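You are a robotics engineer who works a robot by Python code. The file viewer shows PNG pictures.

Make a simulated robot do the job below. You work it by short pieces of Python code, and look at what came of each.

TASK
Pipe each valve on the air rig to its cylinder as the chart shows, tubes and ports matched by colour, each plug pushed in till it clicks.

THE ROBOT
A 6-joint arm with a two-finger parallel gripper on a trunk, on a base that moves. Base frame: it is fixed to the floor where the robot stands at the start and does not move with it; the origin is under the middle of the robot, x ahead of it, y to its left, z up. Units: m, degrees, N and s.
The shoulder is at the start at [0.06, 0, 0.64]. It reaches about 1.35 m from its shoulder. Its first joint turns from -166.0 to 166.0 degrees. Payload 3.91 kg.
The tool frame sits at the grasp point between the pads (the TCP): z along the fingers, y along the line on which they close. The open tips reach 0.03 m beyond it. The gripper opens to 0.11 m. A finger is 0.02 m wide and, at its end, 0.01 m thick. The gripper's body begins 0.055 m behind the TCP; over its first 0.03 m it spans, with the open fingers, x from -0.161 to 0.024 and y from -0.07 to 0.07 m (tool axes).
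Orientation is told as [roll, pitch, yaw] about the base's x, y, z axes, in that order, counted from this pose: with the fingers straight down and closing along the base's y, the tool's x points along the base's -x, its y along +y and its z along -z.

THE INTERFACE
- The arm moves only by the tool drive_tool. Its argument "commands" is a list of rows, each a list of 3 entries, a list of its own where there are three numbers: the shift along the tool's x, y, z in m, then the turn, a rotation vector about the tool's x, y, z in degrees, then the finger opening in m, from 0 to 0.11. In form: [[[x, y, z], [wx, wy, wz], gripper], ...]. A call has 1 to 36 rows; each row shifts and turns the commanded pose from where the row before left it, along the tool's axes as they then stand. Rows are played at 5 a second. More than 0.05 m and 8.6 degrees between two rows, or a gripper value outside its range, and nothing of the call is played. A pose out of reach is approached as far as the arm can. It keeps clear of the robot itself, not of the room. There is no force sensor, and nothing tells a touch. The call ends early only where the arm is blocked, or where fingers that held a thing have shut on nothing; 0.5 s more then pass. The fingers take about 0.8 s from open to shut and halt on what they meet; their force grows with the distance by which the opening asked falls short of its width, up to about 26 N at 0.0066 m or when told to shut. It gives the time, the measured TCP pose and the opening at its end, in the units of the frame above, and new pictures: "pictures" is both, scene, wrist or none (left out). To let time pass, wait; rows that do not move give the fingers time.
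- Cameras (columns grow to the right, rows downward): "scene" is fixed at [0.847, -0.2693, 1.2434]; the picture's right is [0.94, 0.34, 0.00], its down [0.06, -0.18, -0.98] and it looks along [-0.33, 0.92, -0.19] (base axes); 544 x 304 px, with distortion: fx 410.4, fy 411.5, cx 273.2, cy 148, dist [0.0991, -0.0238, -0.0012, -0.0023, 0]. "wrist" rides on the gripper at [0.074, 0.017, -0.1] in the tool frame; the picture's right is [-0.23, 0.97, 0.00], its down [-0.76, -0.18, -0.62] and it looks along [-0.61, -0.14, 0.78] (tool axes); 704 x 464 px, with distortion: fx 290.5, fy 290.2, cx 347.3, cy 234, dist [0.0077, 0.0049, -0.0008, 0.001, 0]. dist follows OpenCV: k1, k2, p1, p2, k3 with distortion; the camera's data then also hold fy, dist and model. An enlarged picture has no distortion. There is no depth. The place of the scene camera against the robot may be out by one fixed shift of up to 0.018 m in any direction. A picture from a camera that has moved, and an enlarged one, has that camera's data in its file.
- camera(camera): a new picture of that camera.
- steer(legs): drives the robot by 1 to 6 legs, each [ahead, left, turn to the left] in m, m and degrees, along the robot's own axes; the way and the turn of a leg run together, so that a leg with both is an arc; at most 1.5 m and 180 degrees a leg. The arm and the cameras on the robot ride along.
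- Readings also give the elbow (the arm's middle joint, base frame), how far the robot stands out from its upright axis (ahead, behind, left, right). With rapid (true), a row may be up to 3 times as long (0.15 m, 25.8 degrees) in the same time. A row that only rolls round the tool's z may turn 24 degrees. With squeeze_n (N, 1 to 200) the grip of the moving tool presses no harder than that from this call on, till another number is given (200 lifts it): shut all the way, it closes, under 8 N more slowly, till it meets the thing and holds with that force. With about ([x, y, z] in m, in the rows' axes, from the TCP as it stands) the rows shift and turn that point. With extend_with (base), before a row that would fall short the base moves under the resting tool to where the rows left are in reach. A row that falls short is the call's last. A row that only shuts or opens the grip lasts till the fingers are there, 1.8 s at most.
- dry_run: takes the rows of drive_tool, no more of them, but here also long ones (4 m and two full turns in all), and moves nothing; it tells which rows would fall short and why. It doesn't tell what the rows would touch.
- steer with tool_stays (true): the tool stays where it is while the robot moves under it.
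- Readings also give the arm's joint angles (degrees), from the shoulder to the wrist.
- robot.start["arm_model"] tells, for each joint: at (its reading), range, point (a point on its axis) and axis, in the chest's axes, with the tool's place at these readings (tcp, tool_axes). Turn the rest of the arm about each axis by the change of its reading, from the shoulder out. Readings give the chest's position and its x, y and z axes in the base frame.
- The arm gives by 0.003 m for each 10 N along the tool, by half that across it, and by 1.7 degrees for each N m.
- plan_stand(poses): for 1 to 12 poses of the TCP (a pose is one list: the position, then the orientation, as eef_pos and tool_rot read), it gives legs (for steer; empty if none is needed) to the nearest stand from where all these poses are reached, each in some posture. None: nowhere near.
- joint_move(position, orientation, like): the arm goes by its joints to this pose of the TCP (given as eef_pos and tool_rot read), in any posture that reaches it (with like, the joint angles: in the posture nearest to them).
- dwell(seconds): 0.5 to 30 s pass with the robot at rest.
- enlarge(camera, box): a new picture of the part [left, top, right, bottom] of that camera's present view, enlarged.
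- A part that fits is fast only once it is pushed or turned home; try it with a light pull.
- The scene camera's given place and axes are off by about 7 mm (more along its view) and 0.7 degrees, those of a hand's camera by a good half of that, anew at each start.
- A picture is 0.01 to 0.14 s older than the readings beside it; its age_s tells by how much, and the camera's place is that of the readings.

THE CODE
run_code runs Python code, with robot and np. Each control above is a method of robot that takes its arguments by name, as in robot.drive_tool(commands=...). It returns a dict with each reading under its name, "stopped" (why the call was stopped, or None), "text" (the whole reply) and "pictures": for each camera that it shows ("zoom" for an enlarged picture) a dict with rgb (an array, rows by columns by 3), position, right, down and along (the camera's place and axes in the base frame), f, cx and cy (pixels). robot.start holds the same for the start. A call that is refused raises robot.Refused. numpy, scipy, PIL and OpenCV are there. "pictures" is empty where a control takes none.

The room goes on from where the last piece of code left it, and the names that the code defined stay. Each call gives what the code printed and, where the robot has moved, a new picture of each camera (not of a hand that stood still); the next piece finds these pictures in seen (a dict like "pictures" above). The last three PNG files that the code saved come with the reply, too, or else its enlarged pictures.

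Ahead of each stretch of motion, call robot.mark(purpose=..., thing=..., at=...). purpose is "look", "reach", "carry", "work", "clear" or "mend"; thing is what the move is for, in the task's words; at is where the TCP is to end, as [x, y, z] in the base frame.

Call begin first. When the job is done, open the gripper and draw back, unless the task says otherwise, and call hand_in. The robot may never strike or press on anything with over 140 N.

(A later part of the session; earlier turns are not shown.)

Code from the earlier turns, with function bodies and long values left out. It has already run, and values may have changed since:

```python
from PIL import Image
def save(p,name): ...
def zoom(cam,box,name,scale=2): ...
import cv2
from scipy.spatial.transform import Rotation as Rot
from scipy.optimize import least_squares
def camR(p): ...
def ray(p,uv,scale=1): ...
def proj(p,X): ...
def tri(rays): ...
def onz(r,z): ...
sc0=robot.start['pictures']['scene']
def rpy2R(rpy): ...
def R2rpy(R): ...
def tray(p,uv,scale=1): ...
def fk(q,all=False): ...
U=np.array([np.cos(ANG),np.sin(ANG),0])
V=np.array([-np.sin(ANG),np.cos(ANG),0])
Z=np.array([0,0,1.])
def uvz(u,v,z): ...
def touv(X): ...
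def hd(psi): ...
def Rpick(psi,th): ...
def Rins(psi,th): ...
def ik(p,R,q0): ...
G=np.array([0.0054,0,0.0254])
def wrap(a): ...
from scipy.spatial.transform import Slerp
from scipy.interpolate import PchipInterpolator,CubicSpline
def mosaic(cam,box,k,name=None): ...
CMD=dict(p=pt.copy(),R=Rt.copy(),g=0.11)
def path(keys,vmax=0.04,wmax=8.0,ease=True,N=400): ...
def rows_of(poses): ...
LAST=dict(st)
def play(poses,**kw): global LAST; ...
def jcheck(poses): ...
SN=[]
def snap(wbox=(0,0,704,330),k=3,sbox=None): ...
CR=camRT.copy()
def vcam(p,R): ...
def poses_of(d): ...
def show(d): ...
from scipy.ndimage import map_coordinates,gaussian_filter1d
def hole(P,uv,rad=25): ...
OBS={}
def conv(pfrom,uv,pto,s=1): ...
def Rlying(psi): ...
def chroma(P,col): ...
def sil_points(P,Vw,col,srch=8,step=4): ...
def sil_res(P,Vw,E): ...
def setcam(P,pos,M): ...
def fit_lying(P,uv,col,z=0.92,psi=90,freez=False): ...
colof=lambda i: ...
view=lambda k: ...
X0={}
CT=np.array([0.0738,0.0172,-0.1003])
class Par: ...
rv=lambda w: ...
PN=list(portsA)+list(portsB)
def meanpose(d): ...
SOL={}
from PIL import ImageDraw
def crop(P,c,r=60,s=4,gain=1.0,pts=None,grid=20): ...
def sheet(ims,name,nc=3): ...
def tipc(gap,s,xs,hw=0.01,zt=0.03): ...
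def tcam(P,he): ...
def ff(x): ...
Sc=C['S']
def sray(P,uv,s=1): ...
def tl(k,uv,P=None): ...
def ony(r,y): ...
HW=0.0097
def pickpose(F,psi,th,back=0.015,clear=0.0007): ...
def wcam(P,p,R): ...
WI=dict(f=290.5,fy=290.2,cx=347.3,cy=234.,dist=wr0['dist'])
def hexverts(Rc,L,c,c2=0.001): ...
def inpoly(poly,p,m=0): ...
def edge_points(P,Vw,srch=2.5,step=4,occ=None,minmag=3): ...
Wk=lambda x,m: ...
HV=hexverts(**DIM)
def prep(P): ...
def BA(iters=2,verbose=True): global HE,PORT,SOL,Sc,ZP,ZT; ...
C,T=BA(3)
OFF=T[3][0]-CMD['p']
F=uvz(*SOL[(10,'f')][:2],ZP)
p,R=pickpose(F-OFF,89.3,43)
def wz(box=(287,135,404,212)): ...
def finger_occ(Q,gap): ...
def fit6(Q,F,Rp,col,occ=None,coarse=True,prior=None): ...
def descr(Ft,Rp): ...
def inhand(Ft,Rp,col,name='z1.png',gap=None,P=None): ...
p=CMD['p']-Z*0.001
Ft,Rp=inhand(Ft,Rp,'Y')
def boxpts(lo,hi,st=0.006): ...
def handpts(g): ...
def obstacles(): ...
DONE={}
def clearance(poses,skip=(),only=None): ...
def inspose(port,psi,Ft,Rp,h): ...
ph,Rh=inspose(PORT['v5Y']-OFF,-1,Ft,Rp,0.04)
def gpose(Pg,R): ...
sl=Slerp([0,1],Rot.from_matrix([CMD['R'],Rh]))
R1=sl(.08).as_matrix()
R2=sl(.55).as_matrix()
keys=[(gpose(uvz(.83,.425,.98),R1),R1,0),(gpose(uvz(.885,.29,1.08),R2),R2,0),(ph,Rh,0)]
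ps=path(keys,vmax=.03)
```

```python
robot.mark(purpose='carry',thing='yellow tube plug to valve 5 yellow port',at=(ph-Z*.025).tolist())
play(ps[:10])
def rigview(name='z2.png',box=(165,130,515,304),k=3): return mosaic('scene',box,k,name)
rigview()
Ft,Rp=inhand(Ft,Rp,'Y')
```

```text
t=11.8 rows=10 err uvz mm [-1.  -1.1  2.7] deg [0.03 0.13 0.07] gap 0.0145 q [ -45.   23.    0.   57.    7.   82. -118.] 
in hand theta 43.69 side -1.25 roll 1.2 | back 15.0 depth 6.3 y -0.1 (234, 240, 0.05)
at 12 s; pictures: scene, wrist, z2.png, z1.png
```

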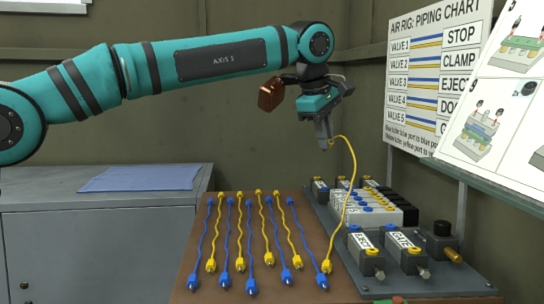

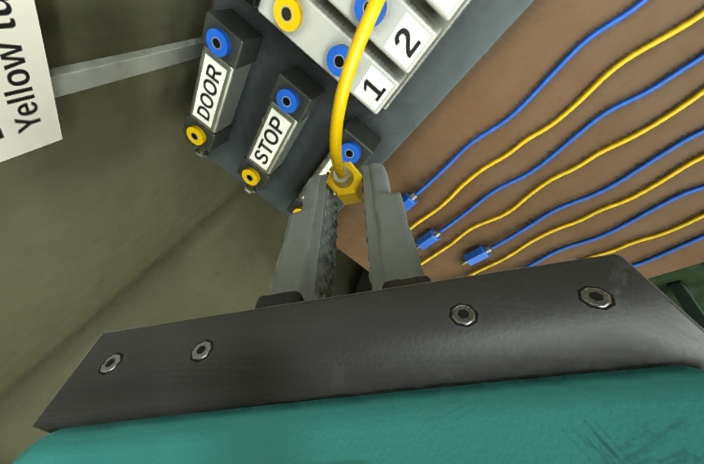

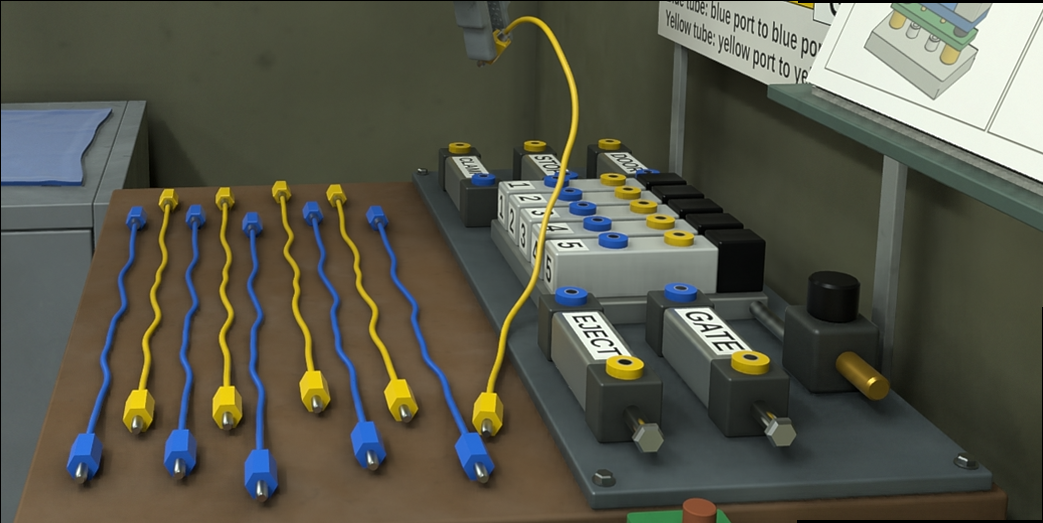

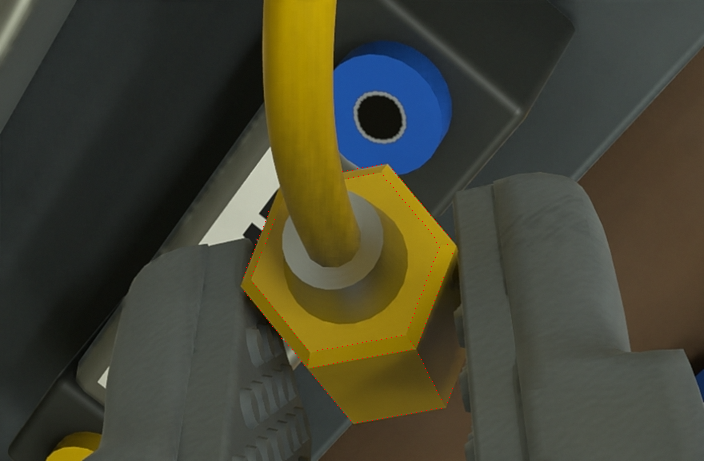

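```python
RH=0.0031
def find_ports(Q,tol=0.005,names=None,dbg=False):
    g=Q['rgb'].astype(np.float32)@np.array([.299,.587,.114],np.float32);H,Wd=g.shape;out={};mx=Q['rgb'].max(2).astype(np.float32)
    an=np.linspace(0,2*np.pi,48,endpoint=False);ci=np.outer(np.cos(an),U)+np.outer(np.sin(an),V)
    for n in names or PN:
        if n in DONE: continue
        dep=(PORT[n]-Q['position'])@Q['along']
        if dep<0.04: continue
        c=proj(Q,PORT[n])[0];D=proj(Q,PORT[n]+ci*RH)-c;m=np.abs(D).max()*1.6
        if c[0]<m or c[1]<m or c[0]>Wd-m or c[1]>H-m or np.linalg.norm(D,axis=1).min()<3: continue
        r=int(tol/dep*Q['f']);st_=max(1,int(np.linalg.norm(D,axis=1).min()/10));o=np.stack(np.meshgrid(np.arange(-r,r+1,st_),np.arange(-r,r+1,st_)),-1).reshape(-1,1,2)
        sm=lambda im,pts: map_coordinates(im,[pts[...,1],pts[...,0]],order=1,mode='nearest')
        a_,b_=sm(mx,c+o+D*1.12),sm(mx,c+o+D*.82);sc=((a_-b_)/(a_+b_+10)).mean(1);k=sc.argmax();c1=c+o[k,0]
        if sc[k]<0.2: continue
        for it in range(2):
            s=np.linspace(.65,1.25,61);pr=sm(g,c1+D[:,None]*s[None,:,None]);gr=gaussian_filter1d(pr,3,axis=1,order=1);ks=gr.argmax(1);rr=s[ks]
            A=np.c_[np.cos(an),np.sin(an),np.ones(48)];f_=least_squares(lambda x:A@x-rr,[0,0,1],loss='cauchy',f_scale=.02);x=f_.x
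            c1=c1+proj(Q,PORT[n]+RH*(x[0]*U+x[1]*V))[0]-c
        inl=(abs(f_.fun)<.05).mean()
        if dbg: print(n,round(sc[k],2),np.round(c1-c,1),round(x[2],3),round(inl,2))
        if inl>0.7 and abs(x[2]-1)<.12: out[n]=c1
    return out
def locate(P,ob):
    """true tool pose from the ports seen, with the readings as prior"""
    p0,R0_=meanpose(dict(r=LAST,w=P));R0_=Rot.from_matrix([R0_,CMD['R']]).mean(weights=[2,1]).as_matrix()
    ns=list(ob);X=np.array([PORT[n] for n in ns]).reshape(-1,3);Y=np.array([ob[n] for n in ns]).reshape(-1,2)
    f=lambda x:np.r_[(proj(wcam(P,p0+x[:3],rv(x[3:])@R0_),X)-Y).ravel()/(0.5*P['f']/870),x/np.array([.0008]*3+[.12]*3)]
    s=least_squares(f,np.zeros(6),x_scale=[1e-3]*3+[.1]*3,loss='soft_l1',f_scale=2);x=s.x;p,R=p0+x[:3],rv(x[3:])@R0_
    print('ports',ns,'maxres',np.round(abs(s.fun[:-6]).max(),1) if ns else None,'| vs reading',np.round(touv(x[:3])*1e3,1),np.round(touv(x[3:]),2),'| vs cmd',np.round(touv(p-CMD['p'])*1e3,1),np.round(touv(np.degrees(Rot.from_matrix(R@CMD['R'].T).as_rotvec())),2))
    return p,R
d=snap();ob=find_ports(wcam(d['w'],*meanpose(d)),dbg=True);locate(d['w'],ob);OBS[len(SN)-1]=ob
play(ps[10:])
rigview()
Ft,Rp=inhand(Ft,Rp,'Y')
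d=snap();ob=find_ports(wcam(d['w'],*meanpose(d)),dbg=True);locate(d['w'],ob);OBS[len(SN)-1]=ob
```

```text
stopY 0.61 [0.3 0.9] 1.117 0.96
doorY 0.6 [-0.   0.8] 1.124 0.94
clampB 0.53 [0.3 0.6] 1.131 1.0
stopB 0.54 [0.1 0.6] 1.132 1.0
doorB 0.46 [0.  0.5] 1.132 0.98
v1B 0.53 [0.1 0.1] 1.13 0.98
v1Y 0.31 [0.  0.1] 1.139 1.0
ports ['stopY'] maxres 0.1 | vs reading [ 0.1 -0.1 -0.1] [-0.01 -0.   -0.01] | vs cmd [ 0.2 -1.3  2.3] [-0.01  0.03  0.03]
t=13.9 rows=8 err uvz mm [-1.1 -0.4  3.3] deg [0.03 0.   0.06] gap 0.0145 q [ -39.   18.    0.   76.  -16.   45. -159.] 
in hand theta 43.87 side -0.81 roll 1.4 | back 15.0 depth 6.3 y -0.1 (239, 241, 0.05)
stopB 0.51 [-3.6  4.9] 1.132 0.98
doorB 0.52 [-4.2  4.5] 1.131 0.98
v1B 0.48 [-2.9  5.3] 1.134 0.96
v2B 0.46 [-2.8  5.2] 1.134 1.0
v3B 0.59 [-3.2  4.9] 1.119 0.75
v5B 0.43 [-4.1  4.6] 1.077 0.54
v1Y 0.53 [-3.3  5. ] 1.126 0.98
v2Y 0.49 [-3.2  4.9] 1.131 0.98
v3Y 0.35 [-2.9  4.9] 1.133 1.0
v5Y 0.46 [-2.2  3.9] 1.164 0.77
gateB 0.51 [-2.9  4.3] 1.128 0.75
gateY 0.34 [-3.7  4.3] 1.134 1.0
ports ['v3B'] maxres 0.1 | vs reading [ 0.9 -0.7 -0.3] [-0.03 -0.02 -0.01] | vs cmd [-0.1 -1.5  2.5] [-0.   -0.05 -0.05]
at 14 s; pictures: scene, wrist, z2.png, z1.png
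```

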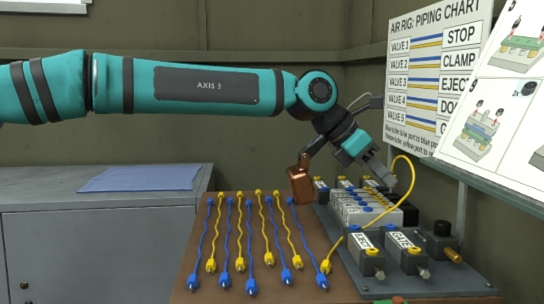

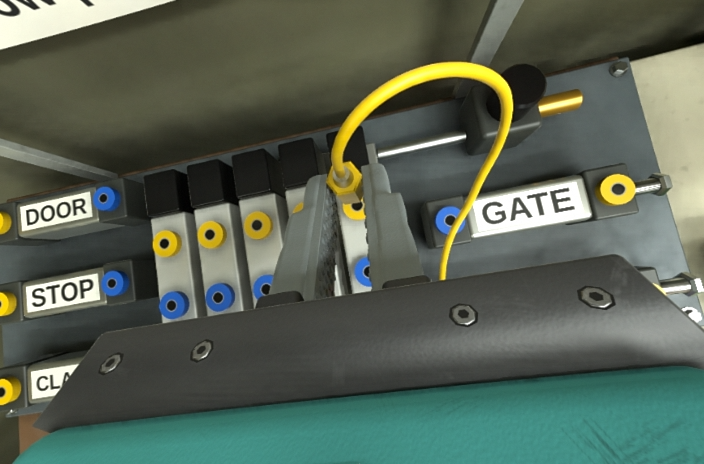

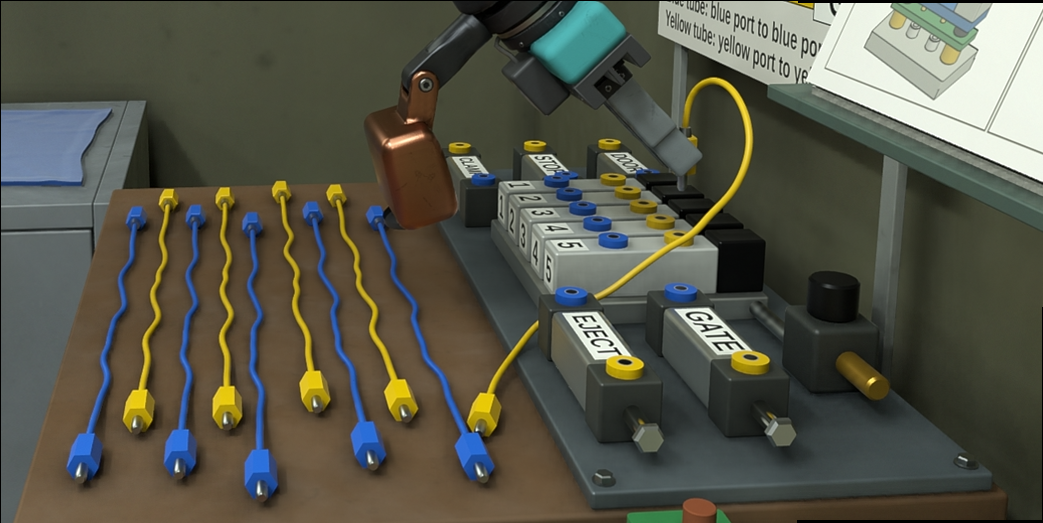

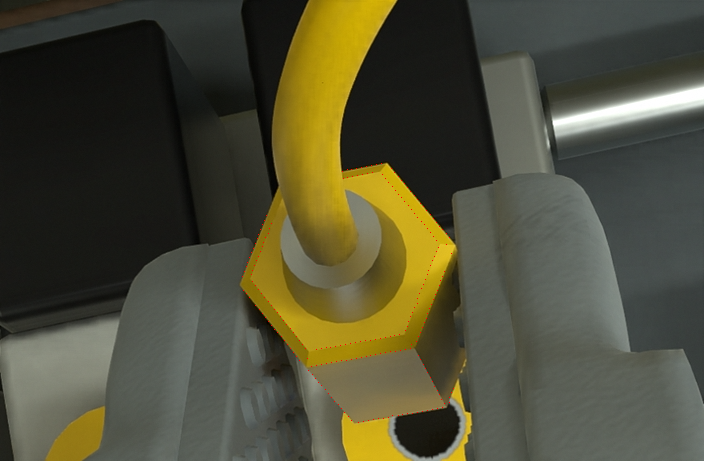

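```python
RH=0.0035
for k in (4,5): OBS[k]=find_ports(wcam(SN[k]['w'],*meanpose(SN[k])))
OBS[5].pop('v5Y',None)
for k in (1,2): OBS[k].update(find_ports(C[k],0.001,list(OBS[k])))
C,T=BA(2,False)
for k in T: print(k,np.round(touv(T[k][0]-SN[k]['cp'])*1e3,1),np.round(touv(np.degrees(Rot.from_matrix(T[k][1]@SN[k]['cR'].T).as_rotvec())),2))
STEM=0.0124
def tiperr(p,R,port):
    tip=p+R@(Ft+Rp[:,2]*STEM);a=R@Rp[:,2];e=touv(tip-PORT[port]);print('tip-port mm',np.round(e*1e3,2),'tilt',np.round(np.degrees(touv(a)[:2]),2));return tip-PORT[port]
tiperr(*T[5],'v5Y')
def sview(X,name=None,dz=0.012):
    c=proj(setcam(sc0,Sc['position'],camR(Sc)),X+Z*dz)[0];P=prep(mosaic('scene',(c[0]-45,c[1]-25,c[0]+45,c[1]+25),6));Q=setcam(P,Sc['position'],camR(Sc))
    if name: Image.fromarray(P['rgb']).resize((1088,2*P['rgb'].shape[0]),Image.LANCZOS).save(name)
    return Q
Q=sview(PORT['v5Y'],dz=.025);p,R=T[5]
pts=proj(Q,np.r_[p+(Ft+HV@Rp.T)@R.T,[p+R@(Ft+Rp[:,2]*STEM),PORT['v5Y']]])
crop(Q,pts[-2],110,4,1,pts).save('z1.png')
```

```text
rms ports 0.08015256808268498 med sil 0.07258066377642743 fing 1.126979607872938 grip [-0.2 -0.1 -0.1  0.4 -0.1  0.3  0.1 -0.1  0.1 -0.2  0.1 -0.   0.1  0.   0.  -0.  -0.  -0.   0.   0.1  0.   0.1]
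he [-0.0045 -0.0019  0.0044 -0.117  -0.1468  0.1807] +- [0.0003 0.0002 0.0009 0.0482 0.0508 0.065 ]
S [ 0.0144  0.0036 -0.0032  0.5118  0.4016 -0.2821] +- [0.0012 0.0008 0.0009 0.0141 0.0173 0.0699]
zs [0.9223 0.9648 0.9789] +- [0.0008 0.0008 0.0008]
fg [0.0097 0.0015 0.0289] +- [0.0001 0.0004 0.001 ]
('v', 0) [ 0.0005 -0.0003  0.0002 -0.0419 -0.0592 -0.0159] +- [0.0005 0.0006 0.0006 0.0787 0.0724 0.073 ]
('v', 1) [-0.0009  0.0002 -0.0004  0.0206 -0.0408 -0.0656] +- [0.0004 0.0004 0.0004 0.0536 0.0575 0.0511]
('v', 2) [-0.0006  0.     -0.0002 -0.1318  0.0344  0.0346] +- [0.0004 0.0004 0.0004 0.0607 0.0512 0.0547]
('v', 3) [ 0.0009 -0.0003  0.0009  0.0154 -0.0196  0.0585] +- [0.0005 0.0005 0.0004 0.058  0.0527 0.0583]
('v', 4) [-0.0003  0.0003 -0.0002  0.0176 -0.0363 -0.032 ] +- [0.0004 0.0004 0.0004 0.0738 0.0767 0.0556]
('v', 5) [ 0.0005  0.0001 -0.0001 -0.0754  0.0449 -0.0252] +- [0.0006 0.0005 0.0004 0.0673 0.0768 0.0599]
0 [ 0.6 -0.5  0.3] [-0.06 -0.04 -0.02]
1 [-0.4 -0.9  2.2] [-0.08  0.02  0.08]
2 [-1.4 -0.2  2.1] [-0.21 -0.19  0.15]
3 [-0.5 -0.7  1.6] [-0.16 -0.08 -0.11]
4 [-0.1 -0.8  2.3] [-0.    0.01  0.04]
5 [-0.5 -0.9  2.7] [-0.01  0.03 -0.08]
tip-port mm [-0.34 -1.25 29.3 ] tilt [-0.4  -0.52]
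at 14 s; pictures: z1.png
```

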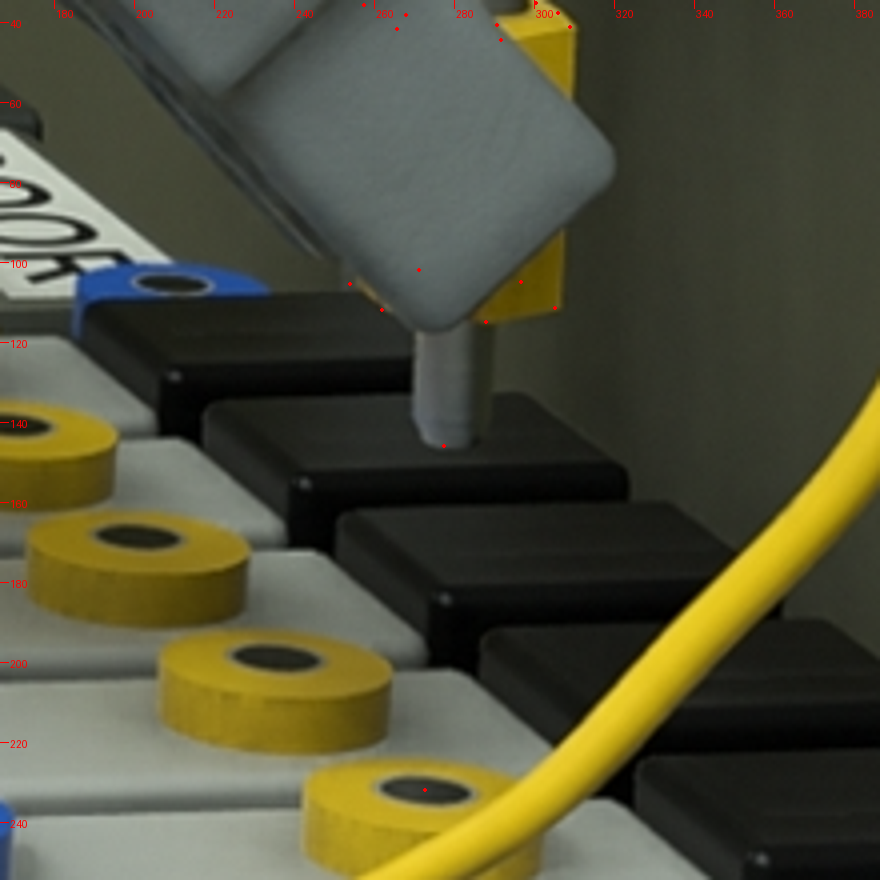

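```python
STEM=0.012
Ft,Rp=inhand(Ft+[0,0,.0009],Rp,'Y',None);TP=T[5];tiperr(*TP,'v5Y')
def cmd_for(pt_,Rt_):
    """commanded pose that should give this true pose, by the offset last measured"""
    g=TP[1]@G;dR=TP[1]@TC[1].T;Rc=dR.T@Rt_
    off=(TP[0]+g)-(TC[0]+TC[1]@G)
    return pt_+Rt_@G-off-Rc@G,Rc
TC=(CMD['p'].copy(),CMD['R'].copy())
def measure(port,col,name='z1.png',k=2):
    global Ft,Rp,TP,TC,WP
    Ft,Rp=inhand(Ft,Rp,col,name)
    WP=P=mosaic('wrist',(0,70,704,302),k);ob=find_ports(wcam(P,*meanpose(dict(r=LAST,w=P))));ob.pop(port,None)
    TP=locate(P,ob);TC=(CMD['p'].copy(),CMD['R'].copy());return tiperr(*TP,port)
def sideshot(port,name='z2.png',model=True):
    Q=sview(PORT[port]);p,R=TP
    pts=proj(Q,np.r_[p+(Ft+HV@Rp.T)@R.T,[p+R@(Ft+Rp[:,2]*STEM),PORT[port]]])
    crop(Q,pts[-1]-[0,45],95,3,1,pts if model else None,grid=0).save(name)
p,R=cmd_for(*inspose(PORT['v5Y'],-1,Ft,Rp,0.015))
play(path([(p,R,0)],vmax=.012))
e=measure('v5Y','Y');sideshot('v5Y')
```

```text
in hand theta 43.88 side -0.77 roll 1.4 | back 14.9 depth 6.3 y -0.1 (237, 239, 0.05)
tip-port mm [ 0.3  -1.29 29.08] tilt [-0.41 -0.56]
t=15.5 rows=4 err uvz mm [-0.5 -0.8  2.5] deg [-0.18 -0.09 -0.19] gap 0.0144 q [ -39.   18.    0.   79.  -17.   42. -157.] 
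in hand theta 43.89 side -0.74 roll 1.4 | back 14.9 depth 6.3 y -0.1 (232, 240, 0.07)
ports ['stopB', 'doorB', 'v1Y', 'v2Y', 'v3Y', 'gateY'] maxres 0.2 | vs reading [ 0.3 -0.4  0.7] [-0.05  0.02 -0.07] | vs cmd [-0.3 -0.9  3. ] [-0.14 -0.03 -0.2 ]
tip-port mm [ 0.24 -0.09  3.31] tilt [ 0.05 -0.16]
at 16 s; pictures: scene, wrist, z1.png, z2.png
```

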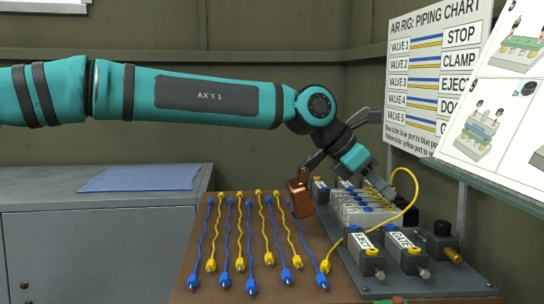

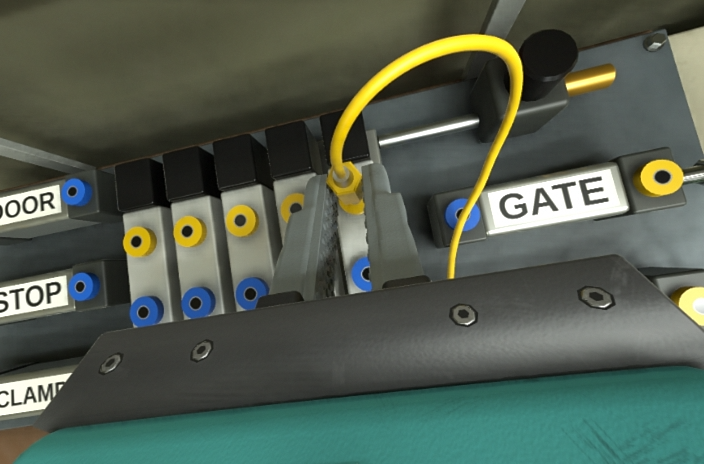

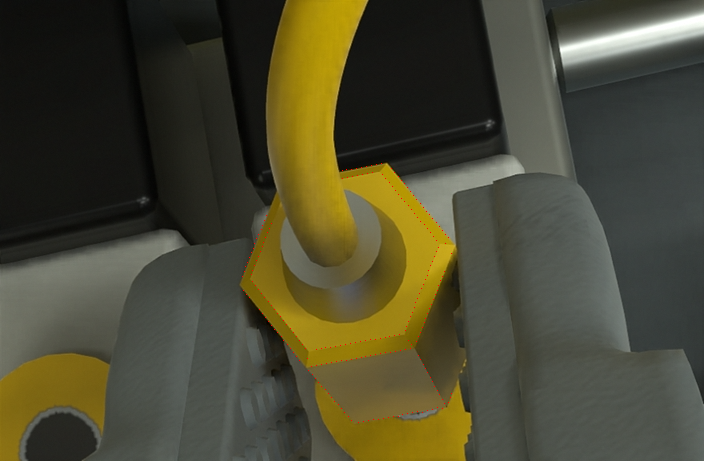

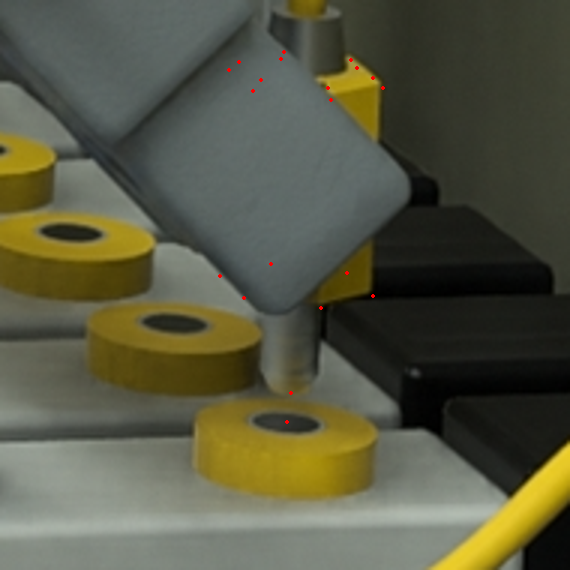

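```python
p,R=cmd_for(*inspose(PORT['v5Y'],-1,Ft,Rp,0.0));P0=p.copy()
robot.mark(purpose='work',thing='push plug into valve 5 yellow port',at=p.tolist())
play([(p+Z*.011,R,0),(p+Z*.006,R,0),(p+Z*.002,R,0),(p-Z*.001+hd(-1)*.0003,R,0)])
e=measure('v5Y','Y');sideshot('v5Y')
```

```text
t=16.7 rows=4 err uvz mm [-1.5 -0.1  7.8] deg [-0.26 -0.64  0.27] gap 0.0144 q [ -39.   18.    0.   80.  -17.   40. -157.] 
in hand theta 44.15 side -0.76 roll 1.5 | back 15.0 depth 6.3 y -0.1 (236, 237, 0.07)
ports ['stopB', 'doorB', 'v5B', 'v1Y', 'v2Y', 'v3Y', 'v4Y', 'gateY'] maxres 4.4 | vs reading [ 0.8 -0.3 -0.3] [-0.08 -0.09  0.08] | vs cmd [-0.8 -1.2  7.7] [-0.23 -0.52  0.25]
tip-port mm [ 0.02 -0.18 -8.15] tilt [ 0.23 -0.07]
at 17 s; pictures: scene, wrist, z1.png, z2.png
```

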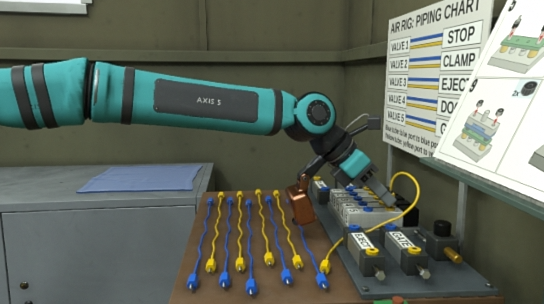

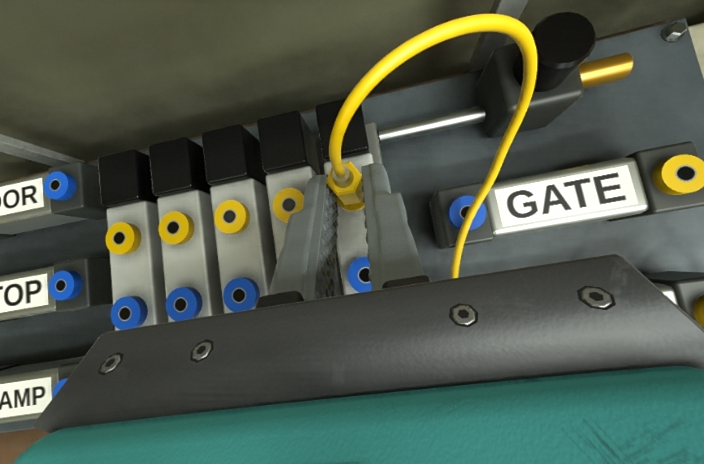

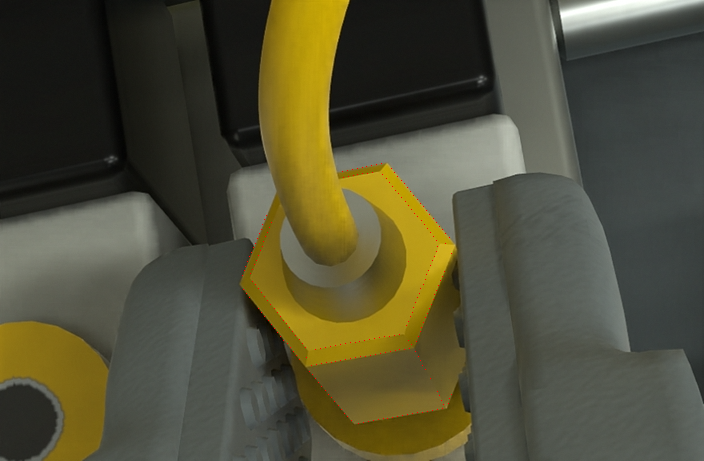

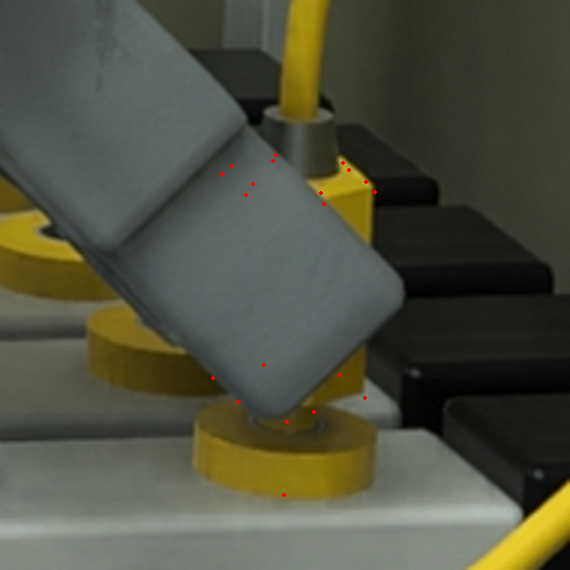

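```python
play([(P0-Z*.004+hd(-1)*.0008,R,0)])
e=measure('v5Y','Y');sideshot('v5Y')
```

```text
t=17.3 rows=1 err uvz mm [-3.4 -0.8  7.4] deg [-0.19 -0.34  0.34] gap 0.0144 q [ -39.   18.    0.   81.  -17.   39. -157.] 
in hand theta 44.16 side -0.72 roll 1.6 | back 15.0 depth 6.3 y -0.1 (238, 238, 0.05)
ports ['stopB', 'doorB', 'v5B', 'v1Y', 'v2Y', 'v3Y', 'v4Y', 'gateY'] maxres 4.6 | vs reading [ 1.5 -0.1 -0.7] [-0.08 -0.07  0.05] | vs cmd [-1.1 -1.1  6.9] [-0.24 -0.34  0.26]
tip-port mm [  0.05  -0.2  -12.01] tilt [ 0.04 -0.11]
at 17 s; pictures: scene, wrist, z1.png, z2.png
```

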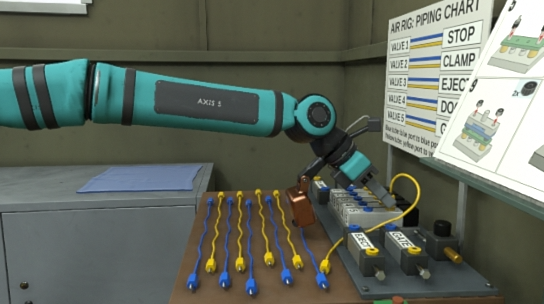

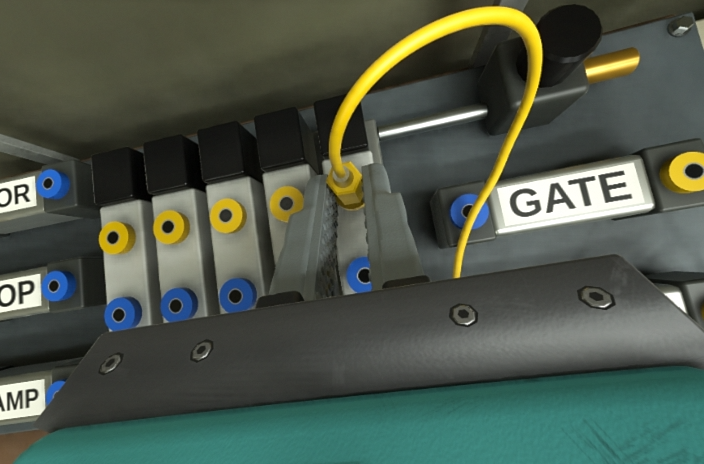

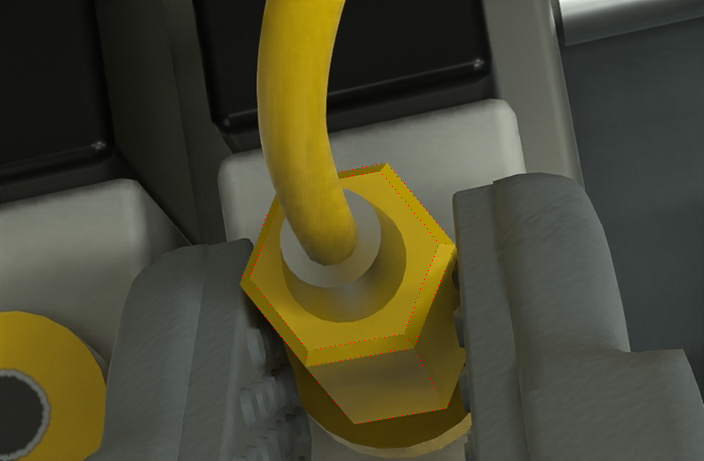

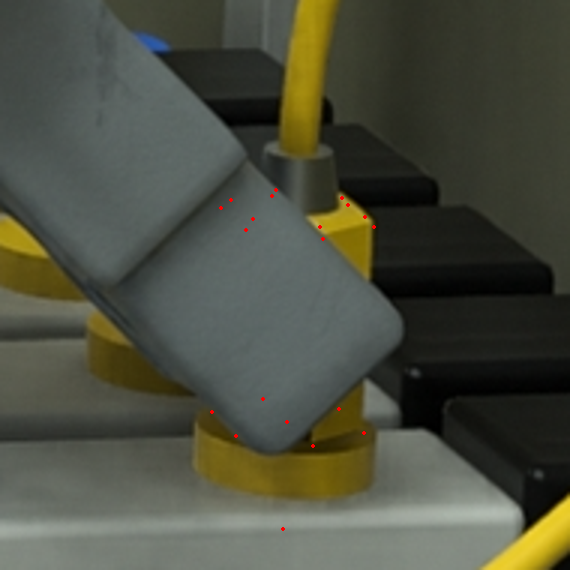

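```python
robot.mark(purpose='work',thing='light pull on plug in valve 5 yellow port',at=(P0+Z*.002).tolist())
play([(P0+Z*.002-hd(-1)*.0004,R,0)])
e=measure('v5Y','Y',None);rigview()
def scene_plug(guess,psi,col,name='z1.png',z=None):
    Q=sview(guess,dz=0);best=None;chroma(Q,col)
    for dp in (0,-15,15,-30,30):
        Rp_=Rlying(psi+dp);x,E=fit_lying(Q,proj(Q,guess)[0],col,z=z or ZP,psi=psi+dp)
        if x is None: continue
        o=fit6(Q,uvz(*x[:3]),Rlying(x[3]),col,None,False,prior=[.005,.005,.0001,10,.5,.5])
        if best is None or o[3][0]>best[3][0]: best=o
    F,Rw,E,q=best;a=touv(Rw[:,2]);psi=np.degrees(np.arctan2(a[1],a[0]));print('plug',touv(F),'psi %.1f pitch %.1f roll %.1f'%(psi,np.degrees(np.arcsin(a[2])),np.degrees(np.arcsin(Rw[2,1]))),q)
    if name: crop(Q,proj(Q,F)[0],110,3,1,E[:,2:],grid=0).save(name)
    return F,psi
F2,psi2=scene_plug(uvz(.821,.05,ZP),-100,'Y')
```

```text
t=17.9 rows=1 err uvz mm [-1.8 -0.7  1.5] deg [-0.26  0.26  0.27] gap 0.0144 q [ -39.   18.    0.   80.  -16.   40. -158.] 
in hand theta 44.16 side -0.71 roll 1.6 | back 15.0 depth 6.3 y -0.1 (239, 240, 0.06)
ports ['stopB', 'doorB', 'v5B', 'v1Y', 'v2Y', 'v3Y', 'v4Y', 'gateY'] maxres 4.6 | vs reading [ 1.5 -0.4  0. ] [-0.17  0.03  0.07] | vs cmd [ 0.4 -1.   0.8] [-0.37  0.21  0.16]
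tip-port mm [ -0.    -0.21 -12.27] tilt [-0.5  -0.26]
plug [0.8186 0.0381 0.9223] psi -105.5 pitch 7.3 roll 0.0 (17, 21, 0.21)
at 18 s; pictures: scene, wrist, z2.png, z1.png
```

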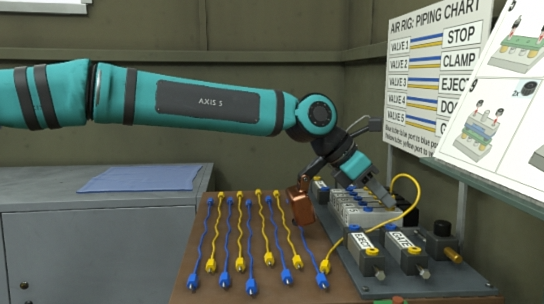

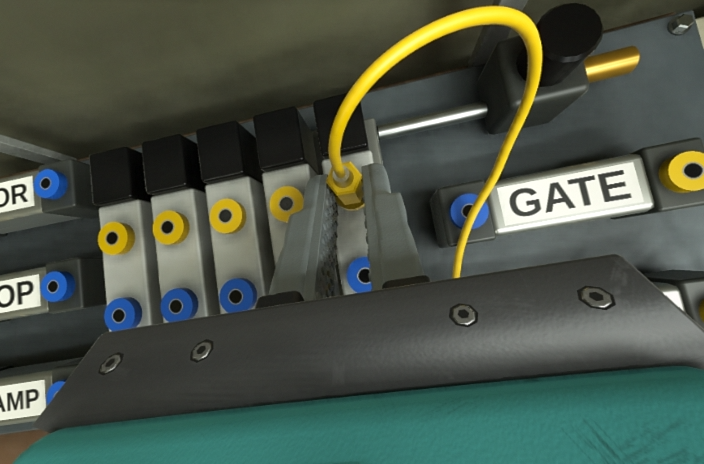

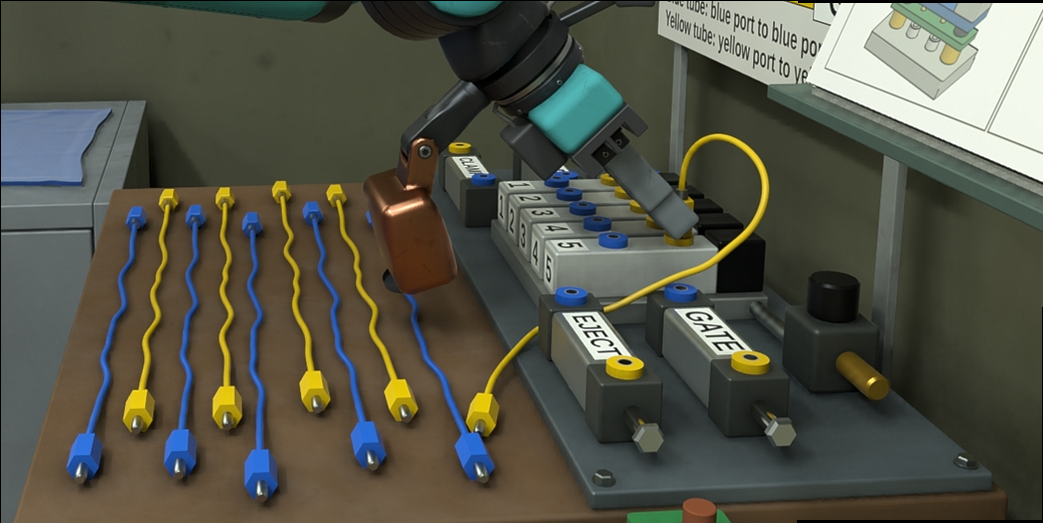

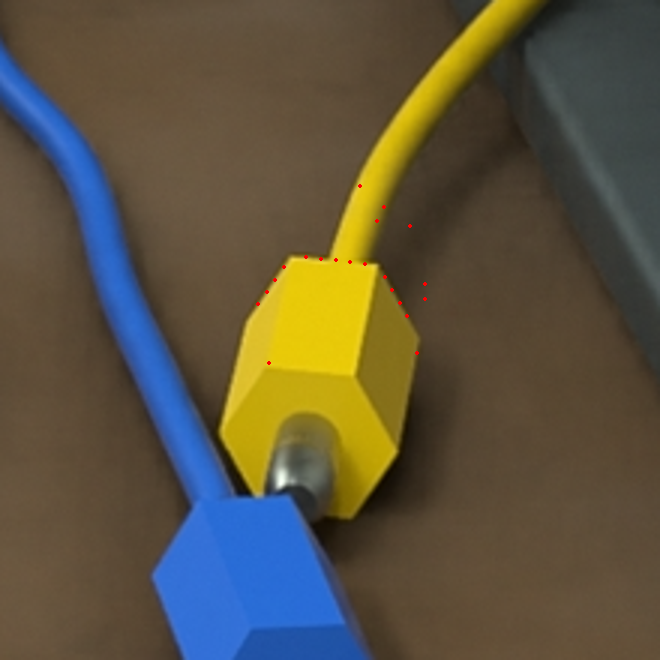

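```python
DONE['v5Y']=10
def fit6(Q,F,Rp,col,occ=None,coarse=True,prior=None,wins=(8,6,4,3,2),step=5):
    W_=lambda x:F+x[:3]+HV@(Rp@rv(x[3:])).T
    x=np.zeros(6);sc=[1e-3]*3+[1]*3;pw_=np.array([.005]*3+[10]*3) if prior is None else np.array(prior)
    rob=lambda r,s: np.sign(r)*s*np.sqrt(np.log1p((r/s)**2))
    if coarse:
        chroma(Q,col)
        for s_ in (30,20,10):
            E=sil_points(Q,W_(x),col,s_,5)
            if len(E)>5: x=least_squares(lambda x:np.r_[rob(sil_res(Q,W_(x),E),s_/4)/3,x/pw_*3],x,x_scale=sc).x
    for s_ in wins:
        E=edge_points(Q,W_(x),s_,step,occ,2)
        if len(E)<6: return F,Rp,E,(0,0,9)
        x=least_squares(lambda x:np.r_[rob(sil_res(Q,W_(x),E),s_/5),x/pw_],x,x_scale=sc).x
    r=abs(sil_res(Q,W_(x),E));return F+x[:3],Rp@rv(x[3:]),E,(int((r<.5).sum()),len(r),round(float(np.median(r)),2))
def lying(Q,cen,psi,col,name,z,zs=.0002,r=110,wins=(3,2,1.5),dps=(0,-15,15,-30,30)):
    best=None;chroma(Q,col)
    for dp in dps:
        x,E=fit_lying(Q,proj(Q,cen)[0],col,z=z,psi=psi+dp)
        if x is None: continue
        o=fit6(Q,uvz(*x[:3]),Rlying(x[3]),col,None,False,prior=[.005,.005,zs,10,2,5],wins=wins,step=3)
        if best is None or o[3][0]>best[3][0]: best=o
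    F,Rw,E,q=best;a=touv(Rw[:,2]);psi=np.degrees(np.arctan2(a[1],a[0]));print('plug',touv(F),'psi %.1f pitch %.1f roll %.1f'%(psi,np.degrees(np.arcsin(a[2])),np.degrees(np.arcsin(Rw[2,1]))),q)
    if name: crop(Q,proj(Q,F-Rw[:,2]*.012)[0],r,max(1,240//r),1,E[:,2:],grid=0).save(name)
    return F,psi,Rw
def scene_plug(cen,psi,col,name='z1.png'): return lying(sview(cen,dz=0),cen,psi,col,name,ZP,r=80)
F2,psi2,_=scene_plug(uvz(.821,.05,ZP),-100,'Y')
LY={k:(uvz(*SOL[k][:2],ZP),SOL[k][2]) for k in X0};LY.pop((10,'f'));LY.pop((10,'n'))
_obs0=obstacles
def obstacles():
    O=_obs0();O['table']=([.56,-.07,.8],[1.09,.52,ZP-.007])
    for k,(F,psi) in LY.items():
        X=touv(F+HV@Rlying(psi).T);O['plug%d%s'%k]=(X.min(0),X.max(0))
    return O
def resample(P,Rr,g,vmax=.04,wmax=8.3,ease=True):
    P=np.array(P);Rr=Rot.from_matrix(np.array(Rr));vm=np.broadcast_to(vmax,len(P))[1:]
    c=np.r_[0,np.cumsum(np.maximum(np.linalg.norm(np.diff(P,axis=0),axis=1)/vm,np.degrees((Rr[:-1].inv()*Rr[1:]).magnitude())/wmax)+1e-9)]
    n=int(np.ceil(c[-1]+1));w=np.ones(n);w[0]=w[-1]=.5;cs=np.minimum(np.cumsum(w)/w.sum()*c[-1],c[-1]);Sl=Slerp(c,Rr)
    return [(np.array([np.interp(x,c,P[:,i]) for i in range(3)]),Sl(x).as_matrix(),float(np.interp(x,c,g))) for x in cs]
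def iksel(p,R,fam):
    for j4 in (-40,40,0):
        q,e=ik(p,R,[-42,18,0,85,j4,60,130*fam]);q=wrap(q)
        if e<1e-3 and q[5]>0 and q[3]>0:
            if q[6]*fam<0: q[6]+=360*fam*(abs(q[6])>90)
            return q
def transit(p1,R1,fam,via,g1,r0=0.08,r1=0.92,vmax=.035,start=None):
    """via: [(s,u,v,z)] for the grip point; the hand turns by its joints between s=r0 and r1"""
    p0,R0_,g0=start or (CMD['p'],CMD['R'],CMD['g'])
    q0,_=ik(p0,R0_,LAST['joint angles']);q1=iksel(p1,R1,fam);s=np.linspace(0,1,240)
    Pg=PchipInterpolator([0]+[v[0] for v in via]+[1],[touv(p0+R0_@G)]+[v[1:] for v in via]+[touv(p1+R1@G)])(s)@np.array([U,V,Z])
    x=np.clip((s-r0)/(r1-r0),0,1);w=np.minimum(np.minimum(x,1-x)/.15,1);x=np.cumsum(w)/w.sum()
    Rs=[Rot.from_matrix(fk(q0+(q1-q0)*a)[1]).as_matrix() for a in x];Rs[0]=R0_;Rs[-1]=R1
    return resample([a-b@G for a,b in zip(Pg,Rs)],Rs,g0+(g1-g0)*(x>.5),vmax)
for th in (43,46):
  for ps_ in (psi2,psi2+3):
    p,R=pickpose(F2,ps_,th);print(th,ps_,np.round(iksel(p,R,1)));clearance([(p,R,.024)])
for ps_ in (12,18,25):
    p,R=inspose(PORT['gateY'],ps_,Ft,Rp,0);print(ps_,np.round(iksel(p,R,1)));clearance([(p,R,.022)],skip=['gateY'])
```

```text
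plug [0.8169 0.032  0.9223] psi -106.0 pitch 0.1 roll 0.8 (19, 27, 0.24)
43 -105.992547053991 [-41.  26.   0.  77. -40. 103. 121.]
clear mm: {'finger': (0.5, 'table', 0), 'body': (0.7, 'ejectB', 0), 'copper': (114.8, 'ejectY', 0), 'cam': (-11.2, 'valves', 0), 'wrist': (9.2, 'valves', 0)}
43 -102.992547053991 [-41.  25.   0.  78. -41. 101. 120.]
clear mm: {'finger': (0.5, 'table', 0), 'body': (1.1, 'ejectB', 0), 'copper': (114.6, 'ejectY', 0), 'cam': (-2.7, 'valves', 0), 'wrist': (9.2, 'valves', 0)}
46 -105.992547053991 [-40.  25.   0.  77. -37. 102. 121.]
clear mm: {'finger': (0.5, 'table', 0), 'body': (4.4, 'ejectB', 0), 'copper': (113.1, 'ejectY', 0), 'cam': (-10.7, 'valves', 0), 'wrist': (15.3, 'valves', 0)}
46 -102.992547053991 [-41.  24.   0.  78. -38. 100. 119.]
clear mm: {'finger': (0.5, 'table', 0), 'body': (4.4, 'ejectB', 0), 'copper': (112.7, 'ejectY', 0), 'cam': (-2.2, 'valves', 0), 'wrist': (15.3, 'valves', 0)}
12 [-24.  14.   0.  87.  15.  36. 158.]
clear mm: {'finger': (4.8, 'gate', 0), 'body': (44.9, 'eject', 0), 'copper': (10.2, 'plug7n', 0), 'cam': (145.4, 'chart', 0), 'wrist': (87.8, 'eject', 0)}
18 [-23.  15.   0.  87.  22.  38. 147.]
clear mm: {'finger': (4.8, 'gate', 0), 'body': (45.1, 'eject', 0), 'copper': (14.6, 'plug9n', 0), 'cam': (141.6, 'chart', 0), 'wrist': (88.1, 'eject', 0)}
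25 [-21.  15.   0.  86.  29.  42. 136.]
clear mm: {'finger': (4.8, 'gate', 0), 'body': (46.1, 'eject', 0), 'copper': (19.4, 'table', 0), 'cam': (137.1, 'chart', 0), 'wrist': (89.0, 'eject', 0)}
at 18 s; pictures: z1.png
```

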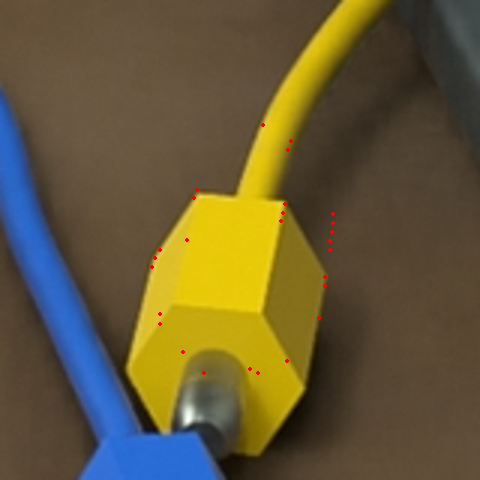

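```python
from scipy.optimize import minimize
def maskof(Q,col):
    ch,chn=chroma(Q,col);return (((chn>(0.55 if col=='Y' else 0.42))&(ch>14))).astype(np.float32)
def coarse(Q,cen,psi,col,z,rng=0.012,dps=range(-30,31,10)):
    m=maskof(Q,col)*2-1;H,Wd=m.shape
    def sc(x):
        uv=proj(Q,uvz(x[0],x[1],z)+(HV+[0,0,.012])@Rlying(x[2]).T);lo=np.maximum(np.floor(uv.min(0)).astype(int)-1,0);hi=np.minimum(np.ceil(uv.max(0)).astype(int)+2,[Wd,H])
        if (hi-lo).min()<3: return 0
        b=np.zeros((hi[1]-lo[1],hi[0]-lo[0]),np.uint8);cv2.fillConvexPoly(b,cv2.convexHull(np.round((uv-lo)*16).astype(np.int32)),255,cv2.LINE_AA,4)
        w=m[lo[1]:hi[1],lo[0]:hi[0]];return -float((b*w).sum())/255
    c=touv(cen);g=np.linspace(-rng,rng,9);cand=sorted([(sc(x),x) for x in [(c[0]+a,c[1]+b,psi+d_) for a in g for b in g for d_ in dps]])[:4]
    out=[]
    for _,x in cand:
        x=np.array(x);s=minimize(sc,x,method='Nelder-Mead',options=dict(initial_simplex=np.r_[[x],x+np.diag([.002,.002,5])],xatol=1e-4,fatol=.5,maxfev=250));out.append((s.fun,tuple(s.x)))
    return [np.array(o[1]) for o in sorted(out)]
def lying(Q,cen,psi,col,name,z,zs=.0002,r=110,wins=(3,2,1.5),rng=.012,dps=range(-30,31,10),occ=None):
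    best=None
    for x in coarse(Q,cen,psi,col,z,rng,dps):
        o=fit6(Q,uvz(x[0],x[1],z)+hd(x[2])*.012,Rlying(x[2]),col,occ,False,prior=[.005,.005,zs,10,2,5],wins=wins,step=3)
        if best is None or o[3][0]>best[3][0]: best=o
        if best[3][0]>.9*best[3][1] and best[3][0]>50: break
    F,Rw,E,q=best;a=touv(Rw[:,2]);psi=np.degrees(np.arctan2(a[1],a[0]));print('plug',touv(F),'psi %.1f pitch %.1f roll %.1f'%(psi,np.degrees(np.arcsin(a[2])),np.degrees(np.arcsin(Rw[2,1]))),q)
    if name: crop(Q,proj(Q,F-Rw[:,2]*.012)[0],r,max(1,240//r),1,E[:,2:],grid=0).save(name)
    return F,psi,Rw
def scene_plug(cen,psi,col,name='z1.png',**kw): return lying(sview(cen,dz=0),cen,psi,col,name,ZP,r=80,**kw)
F2,psi2,_=scene_plug(uvz(.821,.05,ZP),-100,'Y')
```

```text
plug [0.8116 0.0167 0.9223] psi -108.1 pitch -0.2 roll -0.2 (95, 95, 0.04)
at 18 s; pictures: z1.png
```

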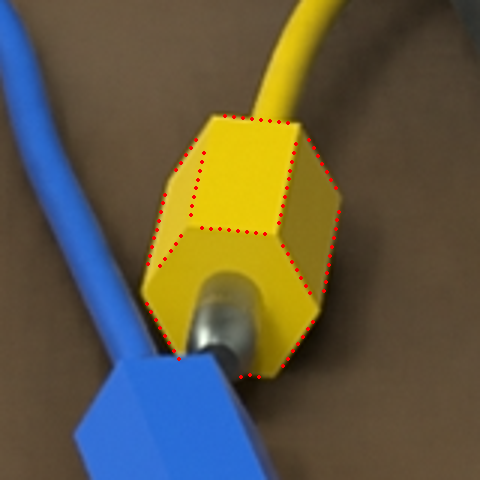

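```python
_hp0=handpts
def handpts(g):
    H=_hp0(g);an=np.linspace(0,2*np.pi,24,endpoint=False)
    cyl=np.array([[.039*np.cos(a),.039*np.sin(a),z] for a in an for z in np.linspace(-.17,-.105,7)])
    sph=np.array([[np.cos(a)*np.cos(b),np.sin(a)*np.cos(b),np.sin(b)] for a in an for b in np.linspace(-1.4,1.4,11)])*.072+[0,0,-.205]
    H['wrist']=np.r_[cyl,sph];return H
OFF=uvz(-.0005,-.0009,.0027)
gp=F2-hd(psi2)*.015;print(touv(gp))
for th in (45,46):
  for ps_ in (-99,-97):
    p,R=pickpose(gp+U*.0075+hd(ps_)*.015,ps_,th);print(th,ps_,np.round(iksel(p,R,1)));clearance([(p,R,.018)])
p,R=pickpose(gp+U*.001+hd(-98)*.015-OFF,-98,46)
Ri=CMD['R'];rel=[(P0,Ri,0.024),(P0,Ri,0.024)]
g0=touv(P0+Ri@G);zb=touv(-Ri[:,2])
ps=transit(p+Z*.025,R,1,[(.07,*(g0+zb*.04)),(.3,.84,.14,1.08),(.6,.80,.07,1.07),(.9,.812,.035,.99)],0.026,start=rel[-1])
jcheck(ps);clearance([(a+OFF,b,c) for a,b,c in ps]);print(len(ps))
print(robot.dry_run(commands=rows_of(ps[1::2]+[ps[-1],(p,R,.026)]))['text'])
```

```text
[0.8163 0.0309 0.9223]
45 -99 [-40.  23.   0.  80. -41.  97. 116.]
clear mm: {'finger': (0.5, 'table', 0), 'body': (3.2, 'ejectB', 0), 'copper': (111.2, 'ejectY', 0), 'cam': (4.7, 'valves', 0), 'wrist': (30.4, 'valves', 0)}
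45 -97 [-40.  23.   0.  80. -41.  96. 115.]
clear mm: {'finger': (0.5, 'table', 0), 'body': (3.2, 'ejectB', 0), 'copper': (110.9, 'ejectY', 0), 'cam': (10.1, 'valves', 0), 'wrist': (32.7, 'valves', 0)}
46 -99 [-40.  23.   0.  80. -40.  97. 116.]
clear mm: {'finger': (0.6, 'table', 0), 'body': (4.4, 'ejectB', 0), 'copper': (110.8, 'ejectY', 0), 'cam': (4.8, 'valves', 0), 'wrist': (32.2, 'valves', 0)}
46 -97 [-40.  23.   0.  80. -40.  95. 115.]
clear mm: {'finger': (0.6, 'table', 0), 'body': (4.4, 'ejectB', 0), 'copper': (110.4, 'ejectY', 0), 'cam': (10.2, 'valves', 0), 'wrist': (34.3, 'valves', 0)}
joints ok [ -43.    9.    0.   73.  -40.   41. -157.] [-39.  22.   0.  83. -16. 101. 114.] max step [1. 3. 0. 3. 1. 3. 9.]
clear mm: {'finger': (5.4, 'v5Y', 0), 'body': (29.4, 'ejectB', 36), 'copper': (47.1, 'table', 0), 'cam': (15.8, 'valves', 36), 'wrist': (57.0, 'valves', 36)}
37
every row is in reach
at 18 s; pictures: scene, wrist
```

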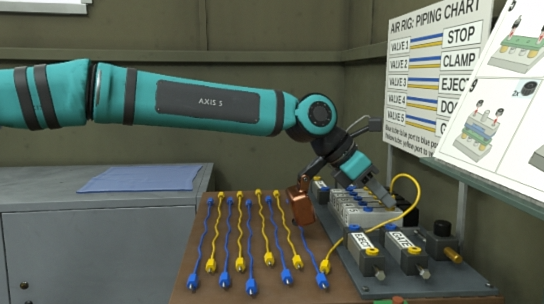

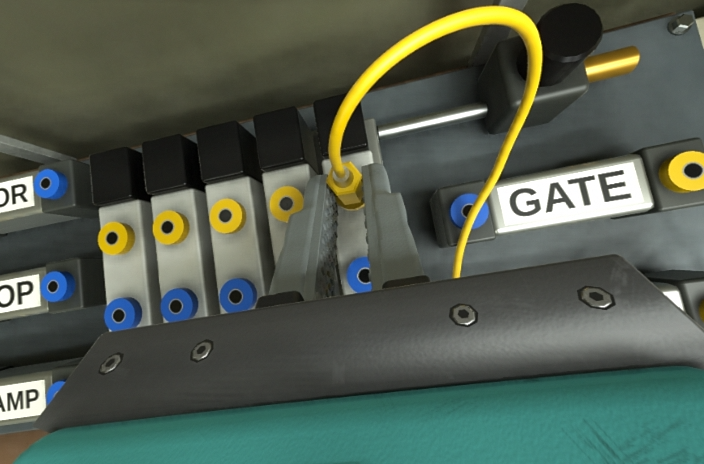

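```python
robot.mark(purpose='clear',thing='plug in valve 5 yellow port',at=ps[2][0].tolist())
play(rel+ps[:3])
robot.mark(purpose='reach',thing='yellow tube, free plug',at=p.tolist())
play(ps[3:])
def wrist_plug(F,psi,col,name='z1.png',**kw):
    """lying plug in the commanded frame, seen by the wrist camera"""
    cen=F-hd(psi)*.012;c=proj(wcam(WI,CMD['p'],CMD['R']),cen)[0];P=wz((c[0]-58,c[1]-38,c[0]+58,c[1]+38));Q=wcam(P,CMD['p'],CMD['R'])
    a=dict(zs=.005,r=220,wins=(8,6,4,3,2),rng=.008,dps=(-10,0,10));a.update(kw)
    return lying(Q,cen,psi,col,name,F[2],**a)
Fc,psic,Rw=wrist_plug(F2-OFF,psi2,'Y');rigview()
```

```text
t=19.6 rows=5 err uvz mm [ 0.6 -0.1  3.1] deg [0.19 0.14 0.1 ] gap 0.0237 q [ -40.   12.    0.   82.  -17.   46. -151.] 
t=27.1 rows=34 err uvz mm [-1.6 -1.3  2.9] deg [-0.32 -0.1  -0.06] gap 0.0266 q [-40.  22.   0.  79. -40.  98. 114.] 
plug [0.8124 0.0182 0.92  ] psi -108.2 pitch -0.0 roll -0.2 (538, 549, 0.07)
at 27 s; pictures: scene, wrist, z1.png, z2.png
```

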